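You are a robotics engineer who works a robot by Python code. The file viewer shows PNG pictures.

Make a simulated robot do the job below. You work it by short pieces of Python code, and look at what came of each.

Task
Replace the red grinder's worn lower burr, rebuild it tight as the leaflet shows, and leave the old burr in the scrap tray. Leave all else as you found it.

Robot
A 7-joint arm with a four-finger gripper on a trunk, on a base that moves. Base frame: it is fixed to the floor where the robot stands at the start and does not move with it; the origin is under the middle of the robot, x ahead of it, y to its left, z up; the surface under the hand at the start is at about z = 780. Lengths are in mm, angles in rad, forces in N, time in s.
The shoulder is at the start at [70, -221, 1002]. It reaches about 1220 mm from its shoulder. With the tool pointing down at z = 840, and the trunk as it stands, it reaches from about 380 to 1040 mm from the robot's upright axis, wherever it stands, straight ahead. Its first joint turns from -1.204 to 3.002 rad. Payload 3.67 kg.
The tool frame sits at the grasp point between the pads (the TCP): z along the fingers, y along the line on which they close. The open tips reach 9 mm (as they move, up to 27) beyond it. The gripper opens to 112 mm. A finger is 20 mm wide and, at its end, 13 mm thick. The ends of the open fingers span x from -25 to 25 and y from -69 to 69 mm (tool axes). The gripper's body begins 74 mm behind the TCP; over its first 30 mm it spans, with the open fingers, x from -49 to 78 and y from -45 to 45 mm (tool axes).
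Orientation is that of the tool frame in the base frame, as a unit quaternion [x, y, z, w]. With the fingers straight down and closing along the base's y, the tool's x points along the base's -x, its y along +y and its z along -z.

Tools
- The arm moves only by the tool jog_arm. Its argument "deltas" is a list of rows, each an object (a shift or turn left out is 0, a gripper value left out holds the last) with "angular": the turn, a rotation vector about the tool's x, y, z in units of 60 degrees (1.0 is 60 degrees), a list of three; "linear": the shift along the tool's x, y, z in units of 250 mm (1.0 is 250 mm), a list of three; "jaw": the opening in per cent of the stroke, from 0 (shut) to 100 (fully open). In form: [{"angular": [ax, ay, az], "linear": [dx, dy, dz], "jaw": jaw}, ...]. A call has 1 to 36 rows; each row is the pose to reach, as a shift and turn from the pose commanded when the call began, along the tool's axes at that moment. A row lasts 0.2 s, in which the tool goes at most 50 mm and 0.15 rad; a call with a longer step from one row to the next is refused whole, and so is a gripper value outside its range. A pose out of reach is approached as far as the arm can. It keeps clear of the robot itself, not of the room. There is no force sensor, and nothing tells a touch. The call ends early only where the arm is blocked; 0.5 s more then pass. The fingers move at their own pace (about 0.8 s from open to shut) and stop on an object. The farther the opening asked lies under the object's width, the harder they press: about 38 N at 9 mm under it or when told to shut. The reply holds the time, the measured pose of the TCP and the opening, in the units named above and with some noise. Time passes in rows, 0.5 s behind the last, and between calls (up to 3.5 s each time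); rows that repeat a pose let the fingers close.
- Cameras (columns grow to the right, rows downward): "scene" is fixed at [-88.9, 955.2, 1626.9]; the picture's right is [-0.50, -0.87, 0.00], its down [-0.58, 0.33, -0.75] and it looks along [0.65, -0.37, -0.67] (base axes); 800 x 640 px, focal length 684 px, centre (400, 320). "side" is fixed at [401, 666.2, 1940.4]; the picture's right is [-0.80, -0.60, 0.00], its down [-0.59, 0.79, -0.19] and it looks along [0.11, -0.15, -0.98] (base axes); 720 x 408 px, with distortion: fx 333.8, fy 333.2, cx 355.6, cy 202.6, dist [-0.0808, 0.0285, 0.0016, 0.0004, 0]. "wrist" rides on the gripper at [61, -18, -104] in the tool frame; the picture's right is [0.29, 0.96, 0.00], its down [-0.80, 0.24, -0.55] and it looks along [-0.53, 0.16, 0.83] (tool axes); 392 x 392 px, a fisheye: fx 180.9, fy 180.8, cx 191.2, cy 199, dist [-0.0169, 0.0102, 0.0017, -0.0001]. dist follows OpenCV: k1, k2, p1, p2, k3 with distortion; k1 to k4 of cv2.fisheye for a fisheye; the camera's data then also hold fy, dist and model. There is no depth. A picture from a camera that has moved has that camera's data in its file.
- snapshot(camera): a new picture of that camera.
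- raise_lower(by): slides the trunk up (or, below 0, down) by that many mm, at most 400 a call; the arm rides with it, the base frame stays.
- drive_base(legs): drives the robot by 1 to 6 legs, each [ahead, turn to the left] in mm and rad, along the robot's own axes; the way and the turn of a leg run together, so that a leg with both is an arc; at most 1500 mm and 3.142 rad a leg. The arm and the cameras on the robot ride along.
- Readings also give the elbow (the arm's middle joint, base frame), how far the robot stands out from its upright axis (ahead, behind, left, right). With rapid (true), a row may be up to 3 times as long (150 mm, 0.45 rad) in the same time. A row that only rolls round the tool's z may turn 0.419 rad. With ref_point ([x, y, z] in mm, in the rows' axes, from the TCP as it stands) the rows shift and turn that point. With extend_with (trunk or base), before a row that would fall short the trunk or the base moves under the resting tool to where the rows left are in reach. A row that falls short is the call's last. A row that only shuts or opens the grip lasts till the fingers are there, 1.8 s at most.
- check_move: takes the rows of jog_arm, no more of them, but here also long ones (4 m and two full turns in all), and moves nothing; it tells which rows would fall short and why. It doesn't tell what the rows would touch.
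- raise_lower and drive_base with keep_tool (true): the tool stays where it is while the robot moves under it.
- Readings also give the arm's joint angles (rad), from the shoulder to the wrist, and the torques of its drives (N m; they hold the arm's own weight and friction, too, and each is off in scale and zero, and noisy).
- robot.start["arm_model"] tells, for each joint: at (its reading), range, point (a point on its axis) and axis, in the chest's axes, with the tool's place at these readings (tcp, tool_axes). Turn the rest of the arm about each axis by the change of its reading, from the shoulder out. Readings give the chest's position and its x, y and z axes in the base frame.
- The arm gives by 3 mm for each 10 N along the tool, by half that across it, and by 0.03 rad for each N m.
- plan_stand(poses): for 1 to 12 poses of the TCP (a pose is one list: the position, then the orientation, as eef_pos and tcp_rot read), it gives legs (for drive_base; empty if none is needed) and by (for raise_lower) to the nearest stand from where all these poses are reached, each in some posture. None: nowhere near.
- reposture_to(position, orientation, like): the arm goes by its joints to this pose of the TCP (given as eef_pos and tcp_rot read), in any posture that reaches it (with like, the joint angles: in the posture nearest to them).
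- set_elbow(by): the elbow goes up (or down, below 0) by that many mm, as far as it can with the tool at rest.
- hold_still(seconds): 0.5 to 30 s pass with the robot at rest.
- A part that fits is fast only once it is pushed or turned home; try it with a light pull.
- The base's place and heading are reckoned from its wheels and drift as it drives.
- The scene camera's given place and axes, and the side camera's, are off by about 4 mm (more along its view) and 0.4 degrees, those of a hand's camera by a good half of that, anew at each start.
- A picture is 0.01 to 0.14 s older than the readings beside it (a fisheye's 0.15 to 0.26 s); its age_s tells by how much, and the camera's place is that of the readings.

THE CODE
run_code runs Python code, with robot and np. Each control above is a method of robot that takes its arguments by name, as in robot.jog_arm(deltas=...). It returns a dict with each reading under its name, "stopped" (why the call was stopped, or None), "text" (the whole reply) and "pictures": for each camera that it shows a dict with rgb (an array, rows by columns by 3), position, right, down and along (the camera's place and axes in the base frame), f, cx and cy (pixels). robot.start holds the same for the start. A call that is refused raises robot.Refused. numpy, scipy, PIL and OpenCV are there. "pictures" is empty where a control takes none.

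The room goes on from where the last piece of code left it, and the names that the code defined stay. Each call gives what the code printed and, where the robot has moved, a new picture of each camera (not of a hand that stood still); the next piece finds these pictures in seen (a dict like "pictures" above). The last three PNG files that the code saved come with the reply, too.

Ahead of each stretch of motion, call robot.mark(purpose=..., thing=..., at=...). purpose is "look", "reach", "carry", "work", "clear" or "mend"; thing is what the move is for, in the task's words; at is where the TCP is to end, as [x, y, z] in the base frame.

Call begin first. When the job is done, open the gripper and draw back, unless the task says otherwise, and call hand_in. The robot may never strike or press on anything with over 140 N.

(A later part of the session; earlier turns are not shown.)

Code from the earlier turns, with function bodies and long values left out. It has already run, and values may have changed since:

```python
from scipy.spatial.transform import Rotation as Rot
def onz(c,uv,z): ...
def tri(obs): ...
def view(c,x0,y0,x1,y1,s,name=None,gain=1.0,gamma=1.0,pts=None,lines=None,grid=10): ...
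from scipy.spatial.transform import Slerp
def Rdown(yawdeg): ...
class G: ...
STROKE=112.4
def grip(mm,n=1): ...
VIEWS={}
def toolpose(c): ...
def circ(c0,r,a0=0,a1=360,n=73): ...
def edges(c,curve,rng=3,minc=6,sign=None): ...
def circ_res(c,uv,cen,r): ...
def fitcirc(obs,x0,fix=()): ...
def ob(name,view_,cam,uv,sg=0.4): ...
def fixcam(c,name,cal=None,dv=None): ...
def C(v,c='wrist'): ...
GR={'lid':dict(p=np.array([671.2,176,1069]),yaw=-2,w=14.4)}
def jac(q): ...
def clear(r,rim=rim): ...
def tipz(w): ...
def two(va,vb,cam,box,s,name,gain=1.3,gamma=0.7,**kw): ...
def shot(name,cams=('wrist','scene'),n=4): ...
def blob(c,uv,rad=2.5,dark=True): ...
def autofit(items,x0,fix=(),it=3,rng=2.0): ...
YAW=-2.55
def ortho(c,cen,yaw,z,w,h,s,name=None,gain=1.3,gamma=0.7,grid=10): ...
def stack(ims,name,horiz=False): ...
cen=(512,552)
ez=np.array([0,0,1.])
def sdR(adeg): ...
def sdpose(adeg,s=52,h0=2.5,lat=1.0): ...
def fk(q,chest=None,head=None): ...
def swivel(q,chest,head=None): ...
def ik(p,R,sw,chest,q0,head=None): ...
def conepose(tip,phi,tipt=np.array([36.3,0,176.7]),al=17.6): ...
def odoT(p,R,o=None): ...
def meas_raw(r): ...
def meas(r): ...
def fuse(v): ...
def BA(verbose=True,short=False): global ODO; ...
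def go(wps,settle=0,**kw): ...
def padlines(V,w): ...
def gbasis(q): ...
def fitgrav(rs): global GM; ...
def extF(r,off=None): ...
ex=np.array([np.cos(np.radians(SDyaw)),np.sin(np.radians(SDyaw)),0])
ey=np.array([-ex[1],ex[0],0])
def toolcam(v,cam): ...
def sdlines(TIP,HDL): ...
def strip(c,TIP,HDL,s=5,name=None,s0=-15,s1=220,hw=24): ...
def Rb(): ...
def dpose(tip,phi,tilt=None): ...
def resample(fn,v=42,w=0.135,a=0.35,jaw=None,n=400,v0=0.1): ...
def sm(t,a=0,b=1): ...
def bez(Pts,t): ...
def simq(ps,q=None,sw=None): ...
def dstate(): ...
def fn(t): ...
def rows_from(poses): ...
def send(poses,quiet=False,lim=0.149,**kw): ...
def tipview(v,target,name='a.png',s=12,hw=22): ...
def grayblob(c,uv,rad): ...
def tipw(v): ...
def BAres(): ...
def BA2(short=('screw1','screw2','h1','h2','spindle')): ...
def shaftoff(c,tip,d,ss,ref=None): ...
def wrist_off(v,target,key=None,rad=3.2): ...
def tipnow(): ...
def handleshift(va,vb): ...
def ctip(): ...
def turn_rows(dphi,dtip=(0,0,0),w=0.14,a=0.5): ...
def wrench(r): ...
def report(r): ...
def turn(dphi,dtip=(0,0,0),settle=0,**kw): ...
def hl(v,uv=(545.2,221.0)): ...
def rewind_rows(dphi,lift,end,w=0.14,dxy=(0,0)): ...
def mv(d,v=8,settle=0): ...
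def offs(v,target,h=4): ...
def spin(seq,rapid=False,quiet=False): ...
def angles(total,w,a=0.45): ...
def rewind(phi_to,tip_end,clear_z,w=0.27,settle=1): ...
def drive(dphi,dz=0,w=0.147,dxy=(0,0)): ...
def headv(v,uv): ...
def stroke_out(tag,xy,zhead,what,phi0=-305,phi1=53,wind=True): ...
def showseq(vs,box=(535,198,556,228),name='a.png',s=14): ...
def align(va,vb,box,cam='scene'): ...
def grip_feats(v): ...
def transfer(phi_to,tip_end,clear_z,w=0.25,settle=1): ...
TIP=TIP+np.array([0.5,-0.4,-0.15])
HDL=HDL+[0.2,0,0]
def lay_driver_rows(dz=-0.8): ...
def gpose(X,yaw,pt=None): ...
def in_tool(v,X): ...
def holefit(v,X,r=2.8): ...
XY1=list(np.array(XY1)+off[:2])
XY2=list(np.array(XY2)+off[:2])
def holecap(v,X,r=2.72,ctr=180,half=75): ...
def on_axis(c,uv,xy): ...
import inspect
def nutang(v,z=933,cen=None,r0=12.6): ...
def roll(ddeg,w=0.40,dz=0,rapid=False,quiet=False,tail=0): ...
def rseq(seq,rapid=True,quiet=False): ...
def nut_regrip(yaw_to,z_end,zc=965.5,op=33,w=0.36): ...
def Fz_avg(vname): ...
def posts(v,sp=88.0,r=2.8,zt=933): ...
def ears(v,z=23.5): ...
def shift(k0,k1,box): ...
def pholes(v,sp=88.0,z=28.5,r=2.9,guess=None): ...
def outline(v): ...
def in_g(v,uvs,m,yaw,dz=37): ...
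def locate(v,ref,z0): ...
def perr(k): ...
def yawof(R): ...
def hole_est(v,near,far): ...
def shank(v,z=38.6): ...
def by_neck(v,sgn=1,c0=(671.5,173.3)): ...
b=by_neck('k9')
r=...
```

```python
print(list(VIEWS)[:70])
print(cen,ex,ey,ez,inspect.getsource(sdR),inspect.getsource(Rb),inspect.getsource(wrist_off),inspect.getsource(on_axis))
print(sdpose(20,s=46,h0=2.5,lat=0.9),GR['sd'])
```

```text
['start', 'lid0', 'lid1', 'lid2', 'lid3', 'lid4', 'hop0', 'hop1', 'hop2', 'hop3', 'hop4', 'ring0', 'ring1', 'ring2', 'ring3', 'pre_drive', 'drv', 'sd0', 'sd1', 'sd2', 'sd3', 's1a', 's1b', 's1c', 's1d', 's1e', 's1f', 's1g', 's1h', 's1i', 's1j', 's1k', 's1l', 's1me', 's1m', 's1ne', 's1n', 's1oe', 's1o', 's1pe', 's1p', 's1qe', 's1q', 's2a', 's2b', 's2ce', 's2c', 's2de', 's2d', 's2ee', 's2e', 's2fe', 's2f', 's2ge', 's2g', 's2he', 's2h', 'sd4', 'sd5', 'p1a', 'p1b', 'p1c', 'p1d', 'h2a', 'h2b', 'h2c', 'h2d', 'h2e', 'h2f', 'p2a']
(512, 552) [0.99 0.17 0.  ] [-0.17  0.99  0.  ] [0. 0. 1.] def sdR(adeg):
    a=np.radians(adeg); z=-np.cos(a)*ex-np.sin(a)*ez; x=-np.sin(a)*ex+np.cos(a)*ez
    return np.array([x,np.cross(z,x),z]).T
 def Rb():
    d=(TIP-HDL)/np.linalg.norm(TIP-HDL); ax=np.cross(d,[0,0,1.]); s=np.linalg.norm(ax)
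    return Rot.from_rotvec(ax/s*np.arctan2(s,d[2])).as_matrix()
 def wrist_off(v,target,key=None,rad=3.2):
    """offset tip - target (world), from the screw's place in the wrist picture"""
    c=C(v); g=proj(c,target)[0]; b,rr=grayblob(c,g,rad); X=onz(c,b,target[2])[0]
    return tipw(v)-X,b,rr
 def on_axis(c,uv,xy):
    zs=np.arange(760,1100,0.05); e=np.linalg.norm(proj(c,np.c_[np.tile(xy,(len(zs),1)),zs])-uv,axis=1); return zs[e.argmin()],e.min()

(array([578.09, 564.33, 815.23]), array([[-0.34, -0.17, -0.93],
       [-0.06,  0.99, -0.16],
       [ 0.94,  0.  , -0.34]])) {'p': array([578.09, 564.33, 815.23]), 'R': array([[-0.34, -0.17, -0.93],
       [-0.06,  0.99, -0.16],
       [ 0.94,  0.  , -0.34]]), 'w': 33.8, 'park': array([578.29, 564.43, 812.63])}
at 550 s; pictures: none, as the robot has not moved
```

```python
for k in ('drv','sd0','sd1','sd2','sd3','s1a','s1b','s1c','s1d','s1e','s1f','s1g','s1h','s1i','s1j','s1k','s1l','s1me','s1m','s2h','sd4','sd5','p1a'): print(k,VIEWS[k]['r']['time_s'],end='; ')
print()
t0,t1=VIEWS['drv']['r']['time_s'],VIEWS['s1me']['r']['time_s']; t2,t3=VIEWS['s2h']['r']['time_s'],VIEWS['p1a']['r']['time_s']
for L in G.log:
    tt=L['r']['time_s']
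    if t0<=tt<=t1 or t2<=tt<=t3: print(tt,L['p'].round(1),(L['p']+L['R']@TIP).round(1),L['R'][:,2].round(2),L['R'][:,0].round(2),round(L['jaw']*STROKE/100),L['r']['joint angles'],L['r']['joint torques'][6],L['r']['chest position'][2])
ims=[ortho(C(k,cam),(512,552),9.8,794.6,240,60,6,None) for k,cam in (('drv','scene'),('k8','scene'),('k7','wrist'),('k3','wrist'))]
stack(ims,'a.png')
print(shift('drv','k8',(378,360,445,420)),shift('drv','k8',(440,415,485,458)))
```

```text
drv 46.8; sd0 50.4; sd1 52.0; sd2 52.6; sd3 53.7; s1a 63.6; s1b 64.7; s1c 65.5; s1d 68.5; s1e 74.8; s1f 84.5; s1g 85.3; s1h 86.4; s1i 88.8; s1j 95.8; s1k 96.6; s1l 102.2; s1me 112.4; s1m 113.3; s2h 259.6; sd4 264.7; sd5 265.8; p1a 270.1; 
50.4 [584.1 565.1 865.2] [412.  535.1 837.5] [-0.93 -0.16 -0.34] [-0.34 -0.06  0.94] 56 [1.295, 0.038, 1.356, 1.002, 2.463, 1.957, -2.124] 0.03 1251.8
52.0 [578.1 564.3 815.2] [406.2 533.5 787.5] [-0.93 -0.16 -0.34] [-0.34 -0.06  0.94] 46 [1.243, 0.012, 1.333, 0.937, 2.412, 1.95, -2.18] 0.08 1251.8
52.6 [578.1 564.3 815.2] [406.2 533.5 787.5] [-0.93 -0.16 -0.34] [-0.34 -0.06  0.94] 10 [1.243, 0.012, 1.333, 0.937, 2.412, 1.951, -2.182] 0.01 1250.0
53.7 [578.1 564.3 860.2] [406.2 533.5 832.5] [-0.93 -0.16 -0.34] [-0.34 -0.06  0.94] 10 [1.286, 0.045, 1.363, 1.018, 2.449, 1.95, -2.121] 0.12 1250.0
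58.5 [ 639.1  340.9 1175.8] [ 625.7  324.2 1000.3] [-0.12 -0.28 -0.95] [ 0.27  0.92 -0.3 ] 10 [2.288, 0.415, 0.925, 1.841, 2.189, 1.473, -0.058] 0.05 1252.7
63.6 [ 672.2  201.8 1138. ] [673.6 218.1 962. ] [ 0.01  0.28 -0.96] [-0.03 -0.96 -0.28] 10 [2.602, 0.635, 0.377, 2.014, 2.491, 0.775, 2.25] 0.08 1250.5
64.7 [ 670.4  199.2 1123.5] [671.9 215.5 947.5] [ 0.01  0.28 -0.96] [-0.04 -0.96 -0.28] 10 [2.585, 0.632, 0.37, 2.021, 2.478, 0.75, 2.25] 0.07 1250.5
65.5 [ 669.8  198.8 1115. ] [671.3 215.1 939. ] [ 0.01  0.28 -0.96] [-0.04 -0.96 -0.28] 10 [2.583, 0.632, 0.363, 2.028, 2.47, 0.731, 2.255] 0.15 1250.8
68.5 [ 689.2  215.6 1115.5] [672.9 217.1 939.5] [-0.28  0.01 -0.96] [ 0.96 -0.04 -0.28] 10 [2.274, 0.653, 0.744, 1.792, 2.313, 1.323, 0.899] 0.06 1250.6
74.8 [ 659.2  204.4 1115.8] [670.8 215.9 939.8] [ 0.19  0.21 -0.96] [-0.64 -0.71 -0.28] 10 [2.175, 1.005, 1.021, 2.145, 1.719, 1.11, -2.772] 0.21 1251.5
79.8 [ 678.4  233.3 1129.8] [671.5 218.6 953.8] [-0.1  -0.26 -0.96] [ 0.36  0.89 -0.28] 10 [2.246, 0.595, 0.862, 1.873, 2.03, 1.459, -0.061] 0.14 1250.6
84.5 [ 670.   199.1 1129.8] [671.5 215.4 953.8] [ 0.01  0.28 -0.96] [-0.04 -0.96 -0.28] 10 [2.594, 0.635, 0.372, 2.021, 2.475, 0.763, 2.255] -0.01 1250.5
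85.3 [ 670.7  199.3 1125.3] [672.2 215.6 949.3] [ 0.01  0.28 -0.96] [-0.04 -0.96 -0.28] 10 [2.587, 0.634, 0.372, 2.023, 2.471, 0.754, 2.257] 0.16 1250.5
86.4 [ 670.7  200.  1113.3] [672.2 216.3 937.3] [ 0.01  0.28 -0.96] [-0.04 -0.96 -0.28] 10 [2.58, 0.634, 0.368, 2.026, 2.466, 0.737, 2.257] 0.25 1250.6
88.8 [ 688.2  210.6 1113.3] [673.4 217.6 937.3] [-0.26  0.1  -0.96] [ 0.89 -0.36 -0.28] 10 [2.313, 0.679, 0.693, 1.813, 2.368, 1.236, 1.187] 0.07 1250.3
95.8 [ 660.8  203.9 1114.8] [671.3 216.3 938.8] [ 0.17  0.22 -0.96] [-0.58 -0.77 -0.28] 10 [2.166, 1.009, 1.035, 2.131, 1.744, 1.117, -2.878] 0.13 1250.4
96.6 [ 660.8  203.9 1130.8] [671.3 216.3 954.8] [ 0.17  0.22 -0.96] [-0.58 -0.77 -0.28] 10 [2.178, 1.005, 1.042, 2.124, 1.772, 1.136, -2.889] 0.14 1250.3
102.2 [ 661.3  203.2 1126. ] [671.3 216.1 950. ] [ 0.16  0.23 -0.96] [-0.55 -0.78 -0.28] 10 [2.697, 0.449, 0.215, 2.124, 2.534, 0.497, 2.803] 0.0 1251.3
107.5 [ 684.6  229.9 1115.4] [672.6 218.8 939.3] [-0.2  -0.2  -0.96] [ 0.67  0.68 -0.28] 10 [2.215, 0.614, 0.862, 1.826, 2.103, 1.457, 0.264] 0.07 1251.3
112.4 [ 660.8  203.6 1115.7] [671.3 216.1 939.7] [ 0.17  0.22 -0.96] [-0.58 -0.77 -0.28] 10 [2.149, 1.012, 1.051, 2.131, 1.742, 1.124, -2.885] 0.15 1252.9
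259.6 [ 655.9  118.4 1134.3] [668.1 129.3 958.2] [ 0.2   0.2  -0.96] [-0.68 -0.68 -0.28] 10 [2.306, 1.154, 0.915, 2.155, 1.744, 1.169, -2.871] 0.03 1254.2
264.7 [577.6 562.8 814.4] [405.7 532.  786.7] [-0.93 -0.16 -0.34] [-0.34 -0.06  0.94] 10 [1.375, -0.042, 1.037, 0.941, 2.662, 1.861, -2.32] 0.13 1251.9
265.2 [577.6 562.8 812.6] [405.7 532.  784.9] [-0.93 -0.16 -0.34] [-0.34 -0.06  0.94] 10 [1.374, -0.044, 1.037, 0.939, 2.66, 1.861, -2.321] 0.1 1251.9
265.8 [577.6 562.8 812.6] [405.7 532.  784.9] [-0.93 -0.16 -0.34] [-0.34 -0.06  0.94] 48 [1.374, -0.044, 1.037, 0.937, 2.66, 1.861, -2.323] 0.19 1251.9
270.1 [683.7 232.5 983.5] [662.9 206.  809.9] [ 0.  0. -1.] [-0.64 -0.77 -0.  ] 20 [1.944, 0.787, 0.997, 1.969, 1.707, 1.19, -2.798] 0.12 1252.5
(array([-0.15,  2.32], dtype=float32), 0.937) (array([1.99, 1.42], dtype=float32), 0.737)
at 550 s; pictures: a.png
```

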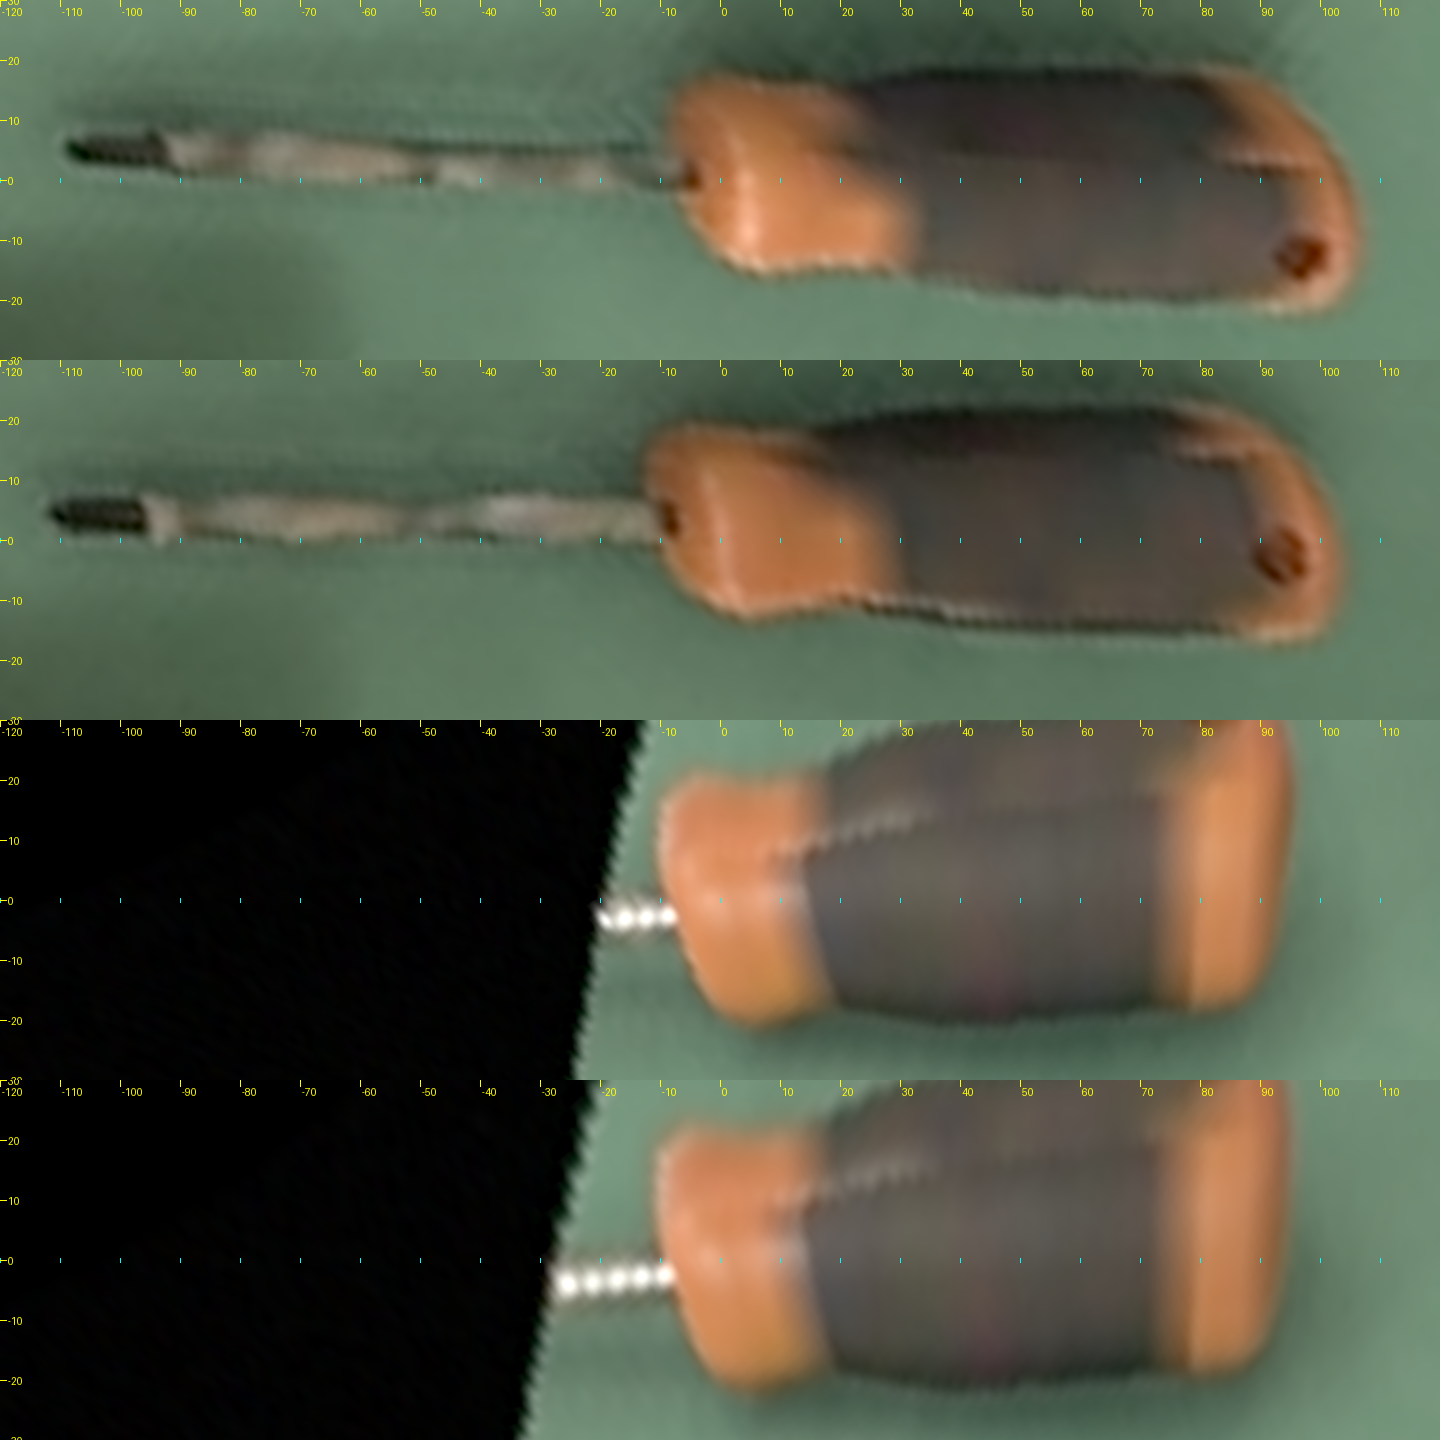

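```python
s=C('k8','scene'); sd_=C('u1','side')
print('leaflet bottom right',onz(s,np.array([[341,411]]),780))
print('top right',tri([(s,(269.5,236.5)),(sd_,(251.5,207))]))
cen0,ex0,ey0=cen,ex.copy(),ey.copy()
c_=np.array([*cen0,0])+ex0*-3.2+ey0*2.1; cen=(c_[0],c_[1]); a=np.radians(11.2); ex=np.array([np.cos(a),np.sin(a),0]); ey=np.array([-np.sin(a),np.cos(a),0])
pS,RS=sdpose(20,s=46,h0=2.5,lat=0.9); print(pS,RS)
L=[x for x in G.log if abs(x['r']['time_s']-52.0)<0.05][0]; p,R,P,A=fk(L['r']['joint angles'],L['r']['chest position']); print(p,P)
view(s,180,220,480,470,3,'a.png',pts=P[4:],grid=50)
```

```text
leaflet bottom right [[583.25 675.26 780.  ]]
top right (array([ 726.42,  707.76, 1043.37]), [array([-1.3 , -0.18]), array([ 0.63, -0.28])])
[574.26 567.46 815.23] [[-0.34 -0.19 -0.92]
 [-0.07  0.98 -0.18]
 [ 0.94 -0.   -0.34]]
[579.83 562.78 816.09] [[  69.07  200.64 1251.9 ]
 [  80.75  116.14 1251.9 ]
 [ 227.29  134.5  1201.71]
 [ 562.12  212.17 1076.23]
 [ 655.11  323.74 1014.36]
 [ 784.86  597.35  892.44]
 [ 733.96  588.72  873.48]]
at 550 s; pictures: a.png
```

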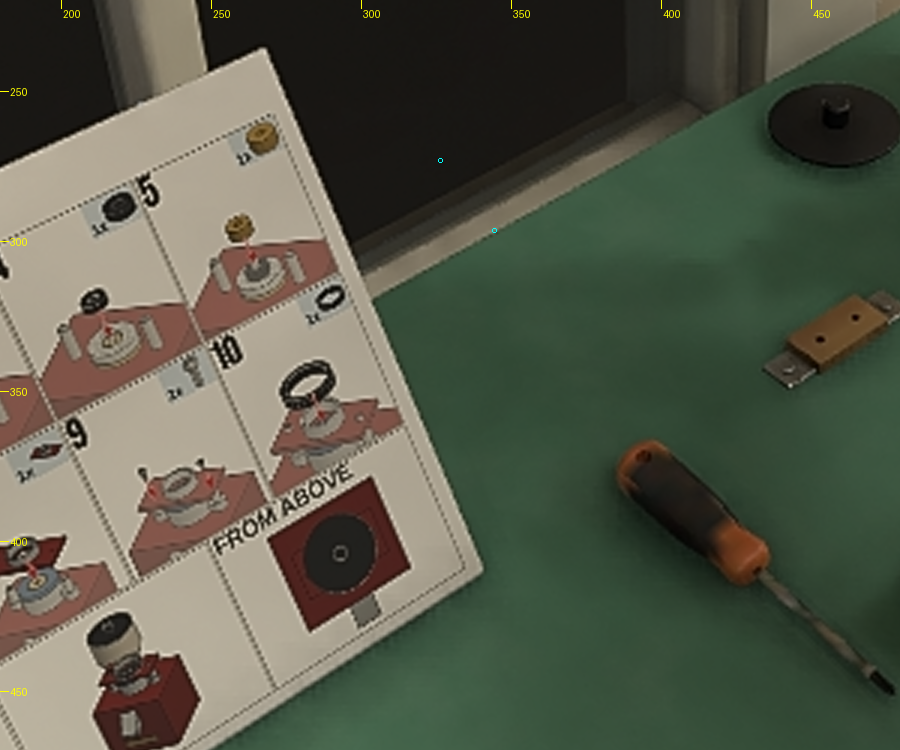

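```python
p0=G.p+[-0.3,0.2,1.2]; R0=G.R.copy(); pA=pS+[6*0.98,6*0.19,40]
sl=Slerp([0,1],Rot.from_matrix([R0,RS]))
def fn(t): return bez([p0,p0+[0,0,130],[640,430,1090],pA+[12,0,150],pA],t),sl(sm(t,0.12,0.92)).as_matrix()
ps=resample(fn); N=len(ps)
ps=[(p,R,(17+(50-17)*sm((i+1)/N,0.25,0.7))/STROKE*100) for i,(p,R,j) in enumerate(ps)]
Q=simq(ps); print(N)
for (p,R,j),q in list(zip(ps,Q))[::2]+[(ps[-1],Q[-1])]:
    P=fk(q)[2]; print(p.round(0),(p+R@[0,0,27]).round(0),q.round(2),P[3].round(0),P[5].round(0))
print(robot.check_move(deltas=rows_from(ps))['text'])
```

```text
17
[685. 233. 981.] [685. 233. 954.] [ 1.88  0.81  1.08  1.96  1.67  1.25 -2.79] [ 495. -184. 1351.] [ 685.  233. 1202.]
[ 678.  261. 1034.] [ 678.  261. 1007.] [ 1.94  0.77  1.11  1.96  1.76  1.3  -2.76] [ 499. -166. 1382.] [ 681.  262. 1256.]
[ 661.  329. 1059.] [ 656.  326. 1033.] [ 1.9   0.6   1.19  1.84  1.95  1.48 -2.64] [ 541.  -88. 1385.] [ 704.  351. 1275.]
[ 646.  386. 1055.] [ 635.  381. 1031.] [ 1.83  0.45  1.22  1.68  2.13  1.62 -2.53] [ 573.  -14. 1365.] [ 735.  426. 1254.]
[ 631.  437. 1040.] [ 615.  431. 1019.] [ 1.75  0.32  1.23  1.52  2.3   1.74 -2.43] [ 592.   54. 1332.] [ 763.  487. 1211.]
[ 615.  487. 1012.] [595. 480. 996.] [ 1.66  0.2   1.21  1.35  2.47  1.84 -2.32] [ 601.  116. 1287.] [ 784.  538. 1146.]
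[598. 537. 962.] [574. 531. 950.] [ 1.54  0.09  1.18  1.17  2.63  1.9  -2.22] [ 598.  176. 1225.] [ 794.  581. 1053.]
[584. 566. 891.] [559. 561. 881.] [ 1.44  0.    1.13  1.03  2.65  1.91 -2.23] [ 585.  219. 1168.] [788. 606. 966.]
[580. 569. 855.] [555. 564. 846.] [ 1.39 -0.02  1.12  0.98  2.63  1.9  -2.26] [ 578.  230. 1145.] [784. 609. 931.]
[580. 569. 855.] [555. 564. 846.] [ 1.39 -0.02  1.12  0.98  2.63  1.9  -2.26] [ 578.  230. 1145.] [784. 609. 931.]
every row is in reach
at 550 s; pictures: scene, wrist, side
```

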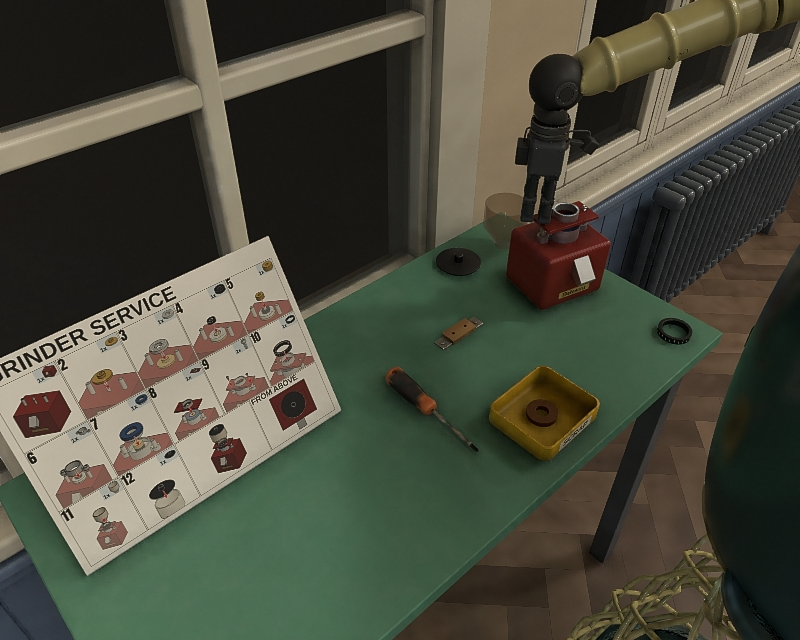

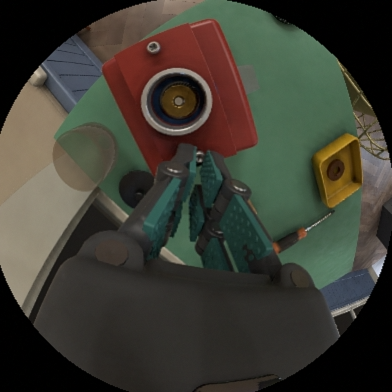

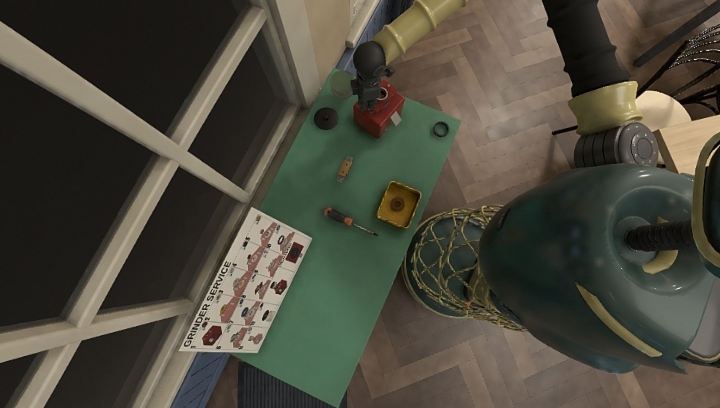

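```python
robot.mark(purpose='clear',thing='plate screw',at=[*G.p[:2],1000])
G.cp=np.zeros(3)
send([(p0,G.R,G.jaw),(p0,G.R,17/STROKE*100)])
robot.mark(purpose='reach',thing='screwdriver',at=pS.tolist())
r=send(ps+[ps[-1]]*2)
v=shot('d1',('wrist','scene'),n=8)
def sdo(k,c0,yw): return ortho(C(k),c0,yw,794.6,240,60,6,None)
stack([sdo('sd0',cen0,9.8),sdo('d1',cen,11.2)],'a.png')
stack([view(C(k,'scene'),525,190,605,240,10,None,gain=1.5,gamma=0.7) for k in ('d1','sd5')],'b.png',True)
```

```text
t 550.9  cmd [685.07 232.16 969.8 ] meas [685.54 233.   970.7 ] rot [ 4. -0.  3.] w 17.0 F [ 0.  -0.5 -1.4] Mz -0.01 
      q [1.864, 0.813, 1.075, 1.963, 1.656, 1.234, -2.789] elbow [496.8, -184.7, 1346.2] 1252.4
t 554.9  cmd [580.14 568.6  855.23] meas [578.7 568.9 856.8] rot [2. 1. 1.] w 50.0 F [-0.5 -0.1 -0.9] Mz -0.01 
      q [1.415, -0.028, 1.079, 0.986, 2.662, 1.888, -2.276] elbow [582.0, 236.2, 1154.6] 1251.1
at 555 s; pictures: scene, wrist, side, a.png, b.png
```

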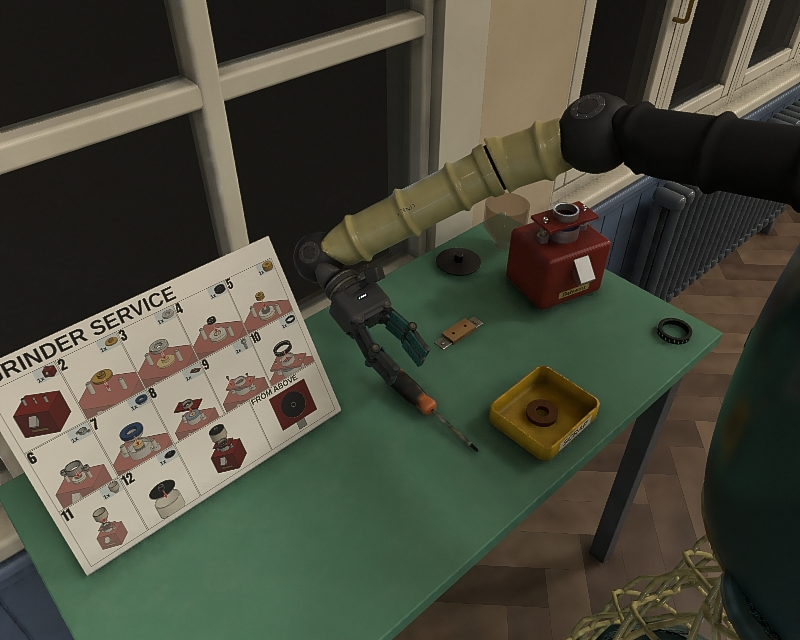

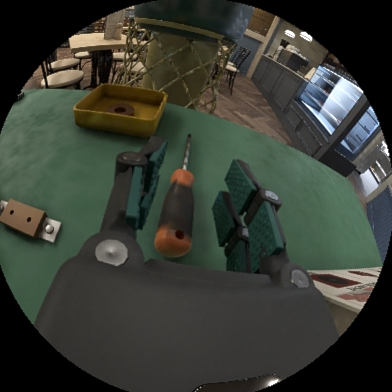

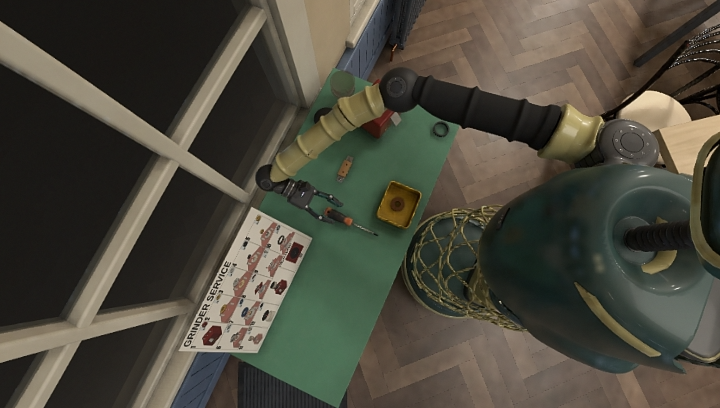

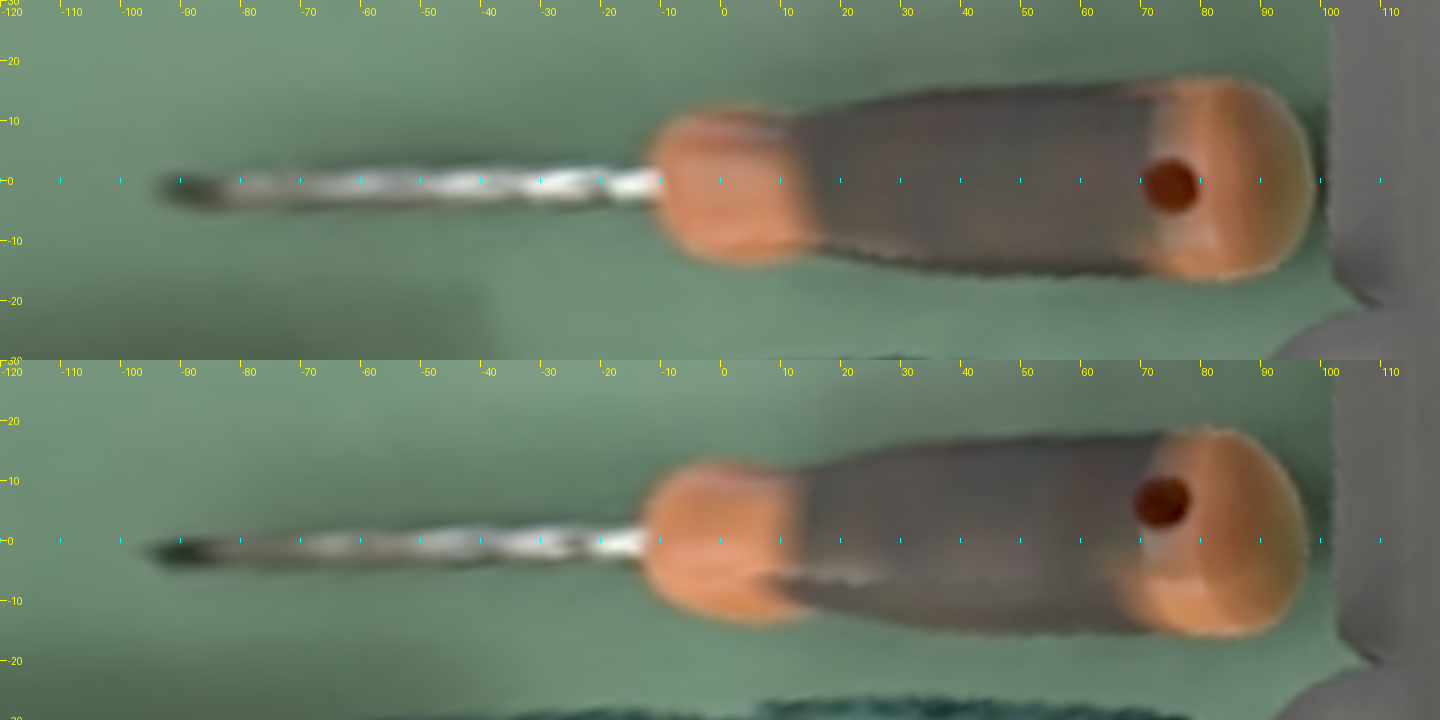

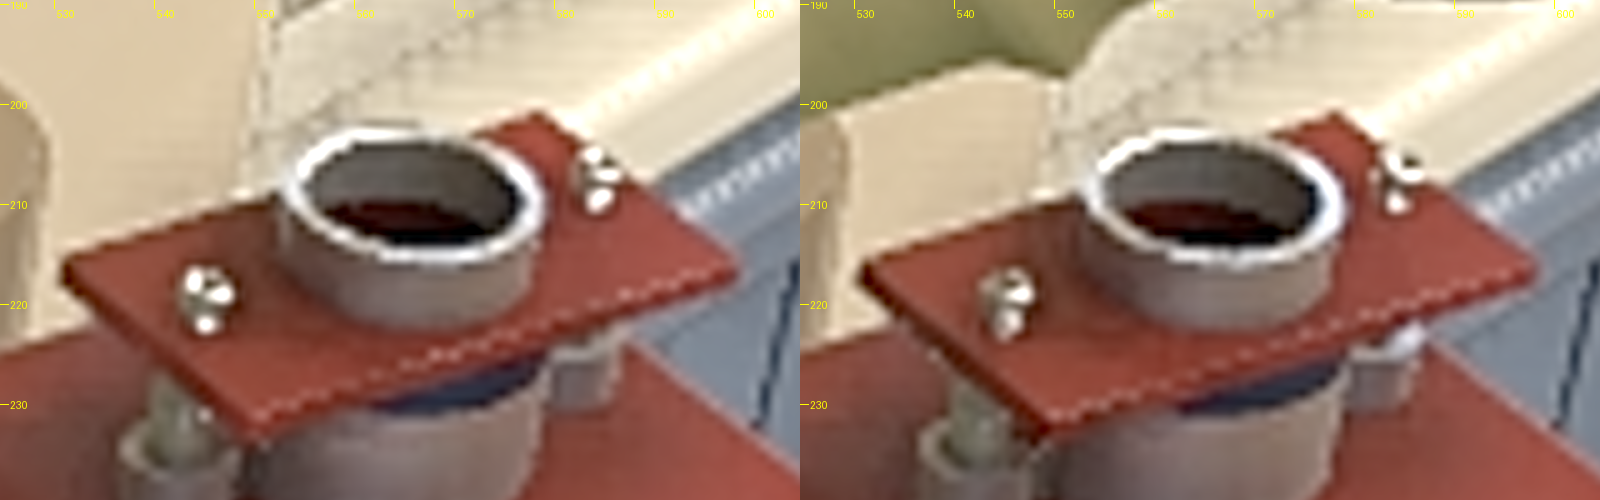

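```python
c_=np.array([*cen,0])+ex*-1.5+ey*0.2; cen=(c_[0],c_[1]); a=np.radians(11.7); ex=np.array([np.cos(a),np.sin(a),0]); ey=np.array([-np.sin(a),np.cos(a),0])
pS,RS=sdpose(20,s=46,h0=2.5,lat=0.9); print(pS)
robot.mark(purpose='reach',thing='screwdriver',at=pS.tolist())
r=go([(pS+[0,0,12],RS,46,14),(pS,RS,46,7)],blend=5,settle=1)
v=shot('d2',('wrist',),n=4)
r=grip(10)
v=shot('d3',('wrist',),n=4)
TIP_old,HDL_old=TIP.copy(),HDL.copy()
robot.mark(purpose='carry',thing='screwdriver',at=[670,200,1130])
r=mv((0,0,45),v=14,settle=1)
v=shot('d4',('wrist','scene','side'),n=8)
TIP=np.array([32.3,-0.7,174.]); HDL=np.array([-22,-0.2,-10.])
stack([strip(toolcam(k,cam),TIP,HDL) for k,cam in (('sd3','wrist'),('d4','wrist'),('sd3','scene'),('d4','scene'))],'a.png')
stack([view(C(k),160,120,225,240,8,None,gain=1.4,gamma=0.7) for k in ('sd3','d4')],'b.png',True)
```

```text
[572.62 567.94 815.23]
t 556.2  cmd [572.62 567.94 815.23] meas [570.7  569.28 815.9 ] rot [1. 3. 2.] w 45.7 F [ 0.  -0.4 -0.1] Mz -0.04 
      q [1.37, -0.051, 1.052, 0.942, 2.637, 1.878, -2.316] elbow [570.4, 245.3, 1129.4] 1249.5
t 556.8  cmd [572.62 567.94 815.23] meas [570.9  569.18 815.7 ] rot [1. 3. 2.] w 33.6 F [ 0.2 -0.7 -0.1] Mz -0.17 
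      q [1.37, -0.052, 1.052, 0.942, 2.637, 1.88, -2.316] elbow [570.6, 243.3, 1131.7] 1249.5
t 558.6  cmd [572.62 567.94 860.23] meas [572.   566.48 860.4 ] rot [1. 2. 2.] w 33.6 F [-0.1  0.4 -1.2] Mz -0.04 
      q [1.431, -0.023, 1.068, 1.021, 2.674, 1.873, -2.272] elbow [580.2, 227.9, 1162.2] 1251.2
at 559 s; pictures: scene, wrist, side, a.png, b.png
```

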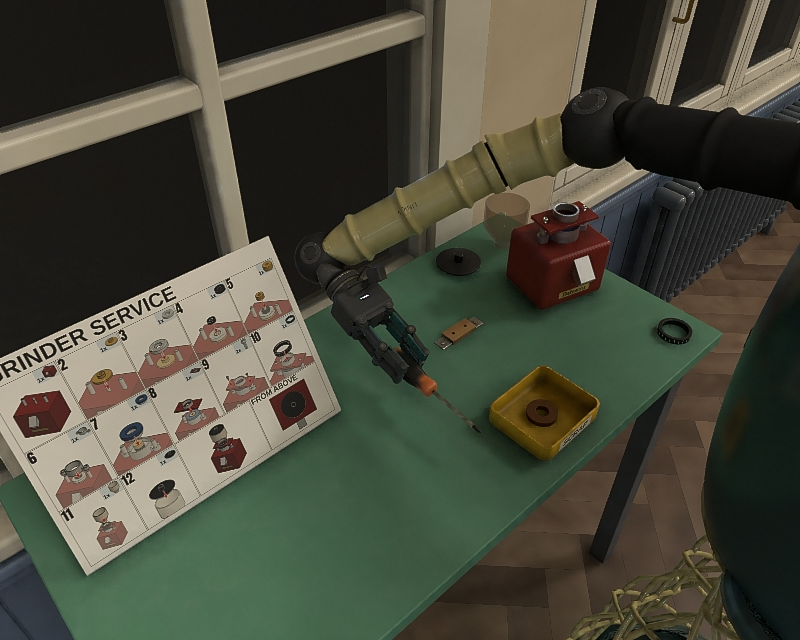

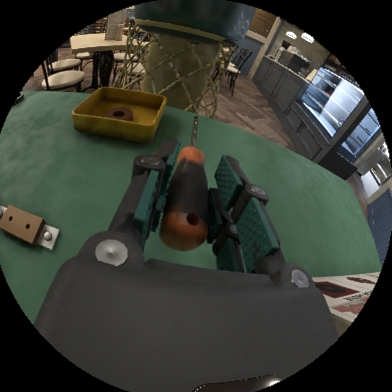

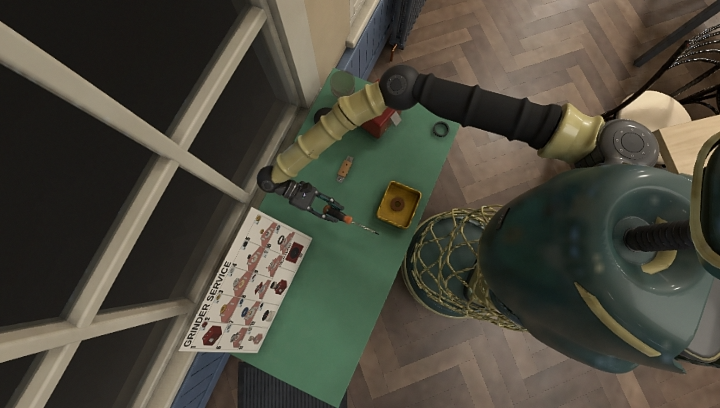

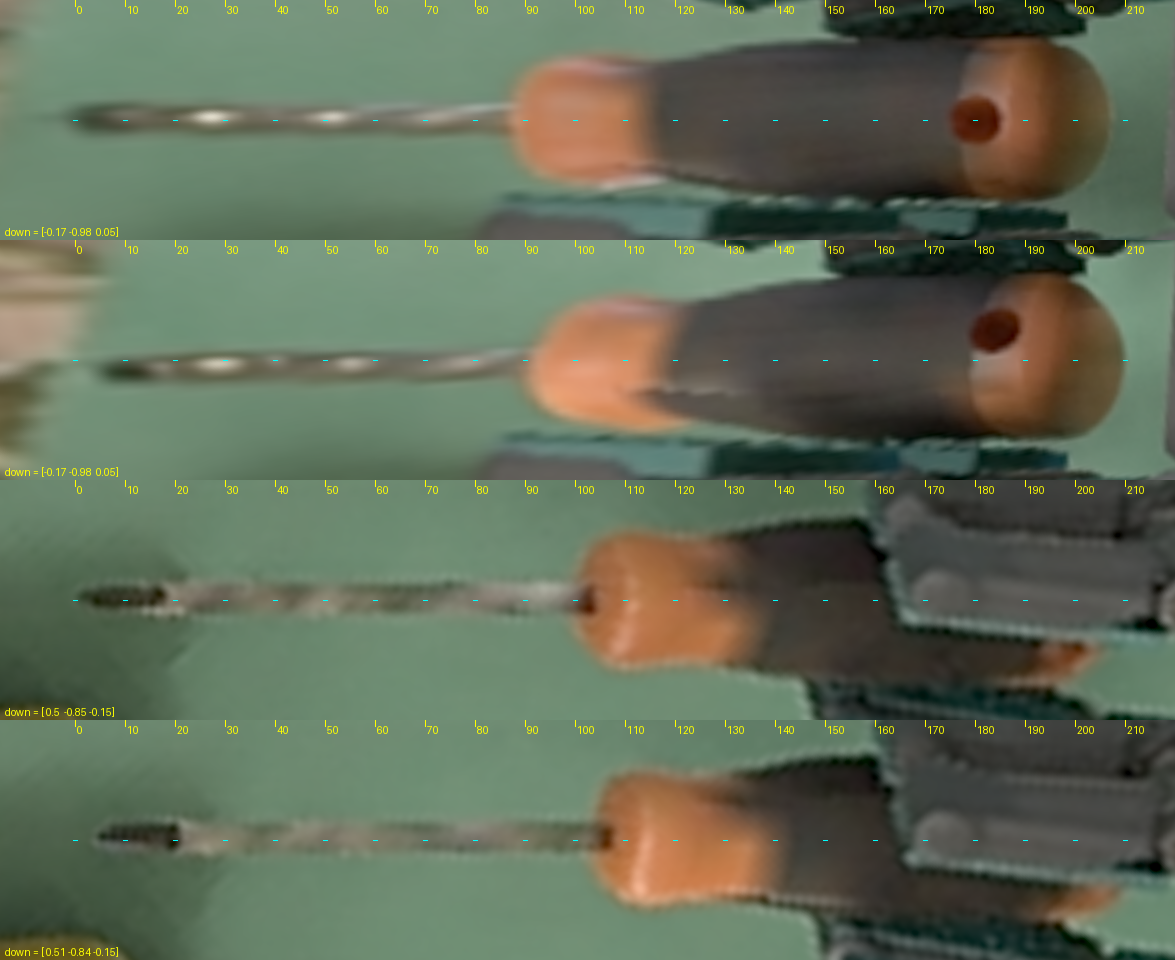

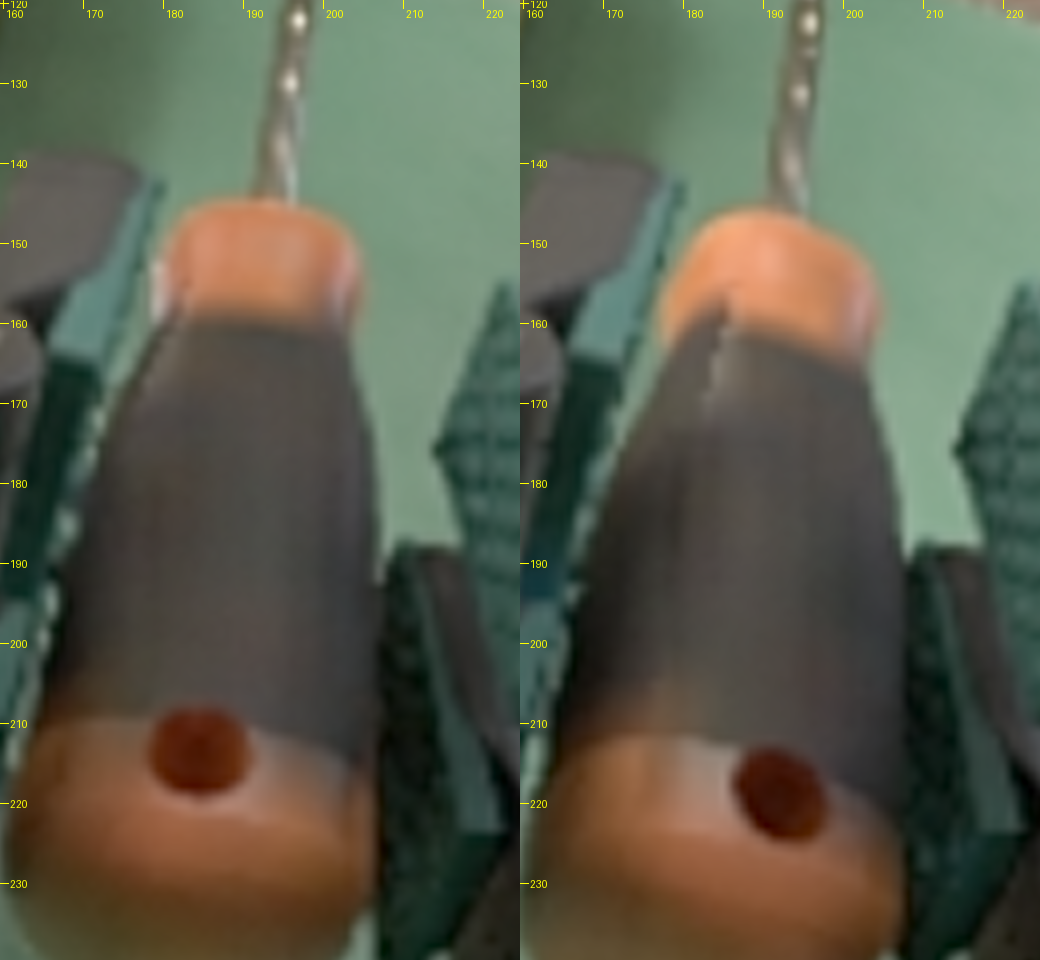

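```python
TIP=np.array([29.8,-2.9,171.3]); HDL=np.array([-22.6,0.5,-13.])
GR['sd2']=dict(p=pS.copy(),R=RS.copy())
tipc,phic,tiltc=dstate(); print(tipc,phic,np.degrees(tiltc),XY1,XY2)
PH1=50
pT,RT=dpose([*XY1,958],PH1); p0=G.p.copy()
def fn(t):
    R=dpose([0,0,0],phic+(PH1-phic)*sm(t,0.15,1),tiltc*(1-sm(t,0.03,0.75)))[1]
    return bez([p0,p0+[0,-10,200],[630,400,1250],pT+[0,0,100],pT],t),R
ps=resample(fn); Q=simq(ps); print(len(ps))
for (p,R,j),q in list(zip(ps,Q))[::2]+[(ps[-1],Q[-1])]:
    P=fk(q)[2]; print(p.round(0),(p+R@TIP).round(0),q.round(2),P[5].round(0))
print(robot.check_move(deltas=rows_from(ps))['text'])
```

```text
[405.61 530.39 829.64] 12.50415433545635 [-18.91  83.76   0.  ] [np.float64(672.5), np.float64(219.29999999999998)] [np.float64(668.8000000000001), np.float64(130.9)]
20
[573. 567. 871.] [406. 530. 840.] [ 1.44 -0.02  1.07  1.04  2.68  1.88 -2.27] [776. 609. 947.]
[575. 558. 931.] [409. 520. 895.] [ 1.53  0.04  1.1   1.15  2.7   1.86 -2.21] [ 777.  599. 1012.]
[ 583.  531. 1005.] [425. 496. 943.] [ 1.66  0.14  1.15  1.32  2.64  1.78 -2.16] [ 769.  569. 1119.]
[ 594.  494. 1069.] [455. 464. 968.] [ 1.8   0.26  1.19  1.5   2.52  1.66 -2.16] [ 748.  522. 1226.]
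[ 604.  456. 1114.] [494. 433. 982.] [ 1.92  0.37  1.21  1.66  2.38  1.55 -2.19] [ 717.  471. 1304.]
[ 615.  416. 1149.] [538. 402. 993.] [ 2.02  0.49  1.21  1.8   2.23  1.44 -2.24] [ 681.  416. 1360.]
[ 626.  371. 1175.] [ 587.  368. 1006.] [ 2.12  0.61  1.18  1.93  2.08  1.32 -2.31] [ 644.  355. 1395.]
[ 639.  317. 1193.] [ 637.  324. 1020.] [ 2.24  0.75  1.11  2.06  1.93  1.2  -2.44] [ 612.  284. 1411.]
[ 654.  242. 1187.] [ 667.  255. 1014.] [ 2.35  0.88  0.94  2.11  1.9   1.1  -2.73] [ 614.  196. 1400.]
[ 661.  206. 1142.] [672. 220. 969.] [ 2.34  0.94  0.86  2.12  1.86  1.04 -2.88] [ 625.  157. 1355.]
[ 661.  205. 1131.] [672. 219. 958.] [ 2.32  0.94  0.86  2.12  1.84  1.03 -2.88] [ 625.  156. 1344.]
every row is in reach
at 559 s; pictures: scene, wrist, side
```

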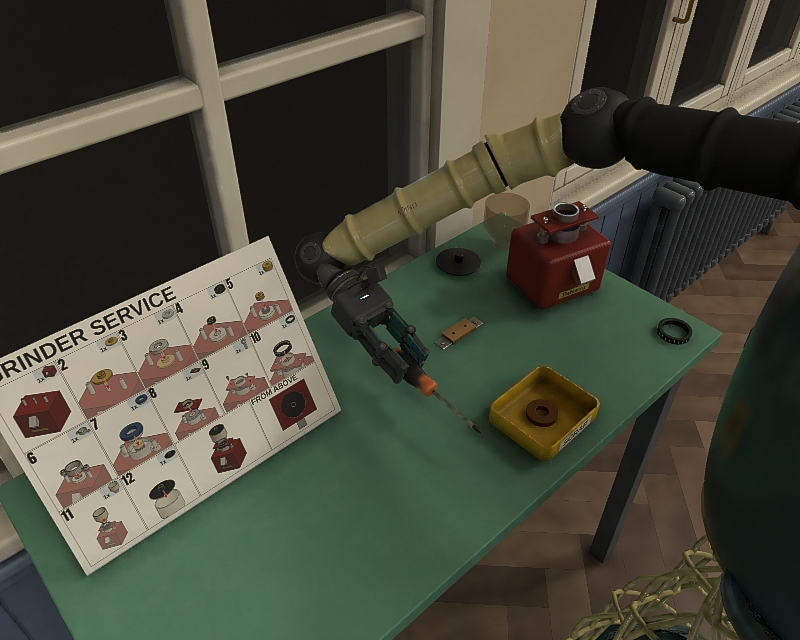

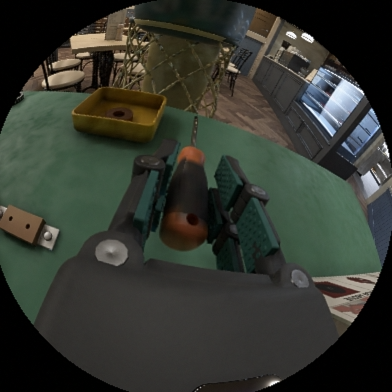

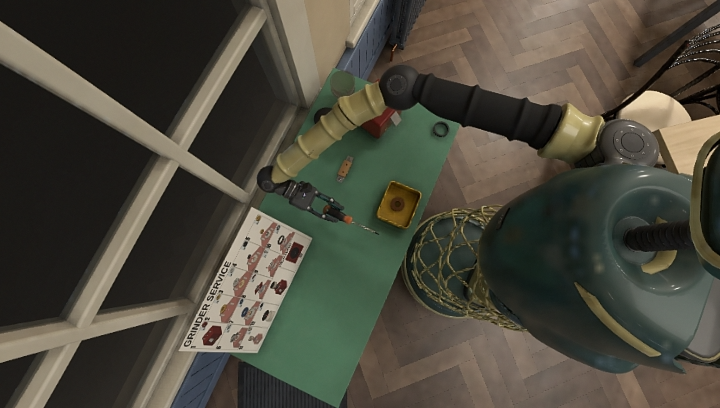

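```python
robot.mark(purpose='carry',thing='screwdriver',at=pT.tolist())
G.cp=TIP.copy()
r=send(ps+[ps[-1]]*2); G.phi=PH1
v=shot('e1',('wrist','scene'),n=8)
TG1=np.array([*XY1,946.7])
tipview('e1',TG1,'a.png',s=16)
stack([strip(toolcam('e1',cam),TIP,HDL) for cam in ('wrist','scene')],'b.png')
tipview('s1q',TG1,'c.png',s=16)
```

```text
t 563.7  cmd [672.5 219.3 958. ] meas [672.18 220.13 958.61] rot [ 3. -0.  3.] w 33.6 F [ 0.3  0.4 -3. ] Mz 0.04 
      q [2.108, 1.023, 1.127, 2.124, 1.752, 1.18, -2.836] elbow [403.7, -268.3, 1392.3] 1251.5
tip by readings [672.4  220.05 958.34]
tip by readings [675.1  218.83 960.28]
at 564 s; pictures: scene, wrist, side, a.png, b.png, c.png
```

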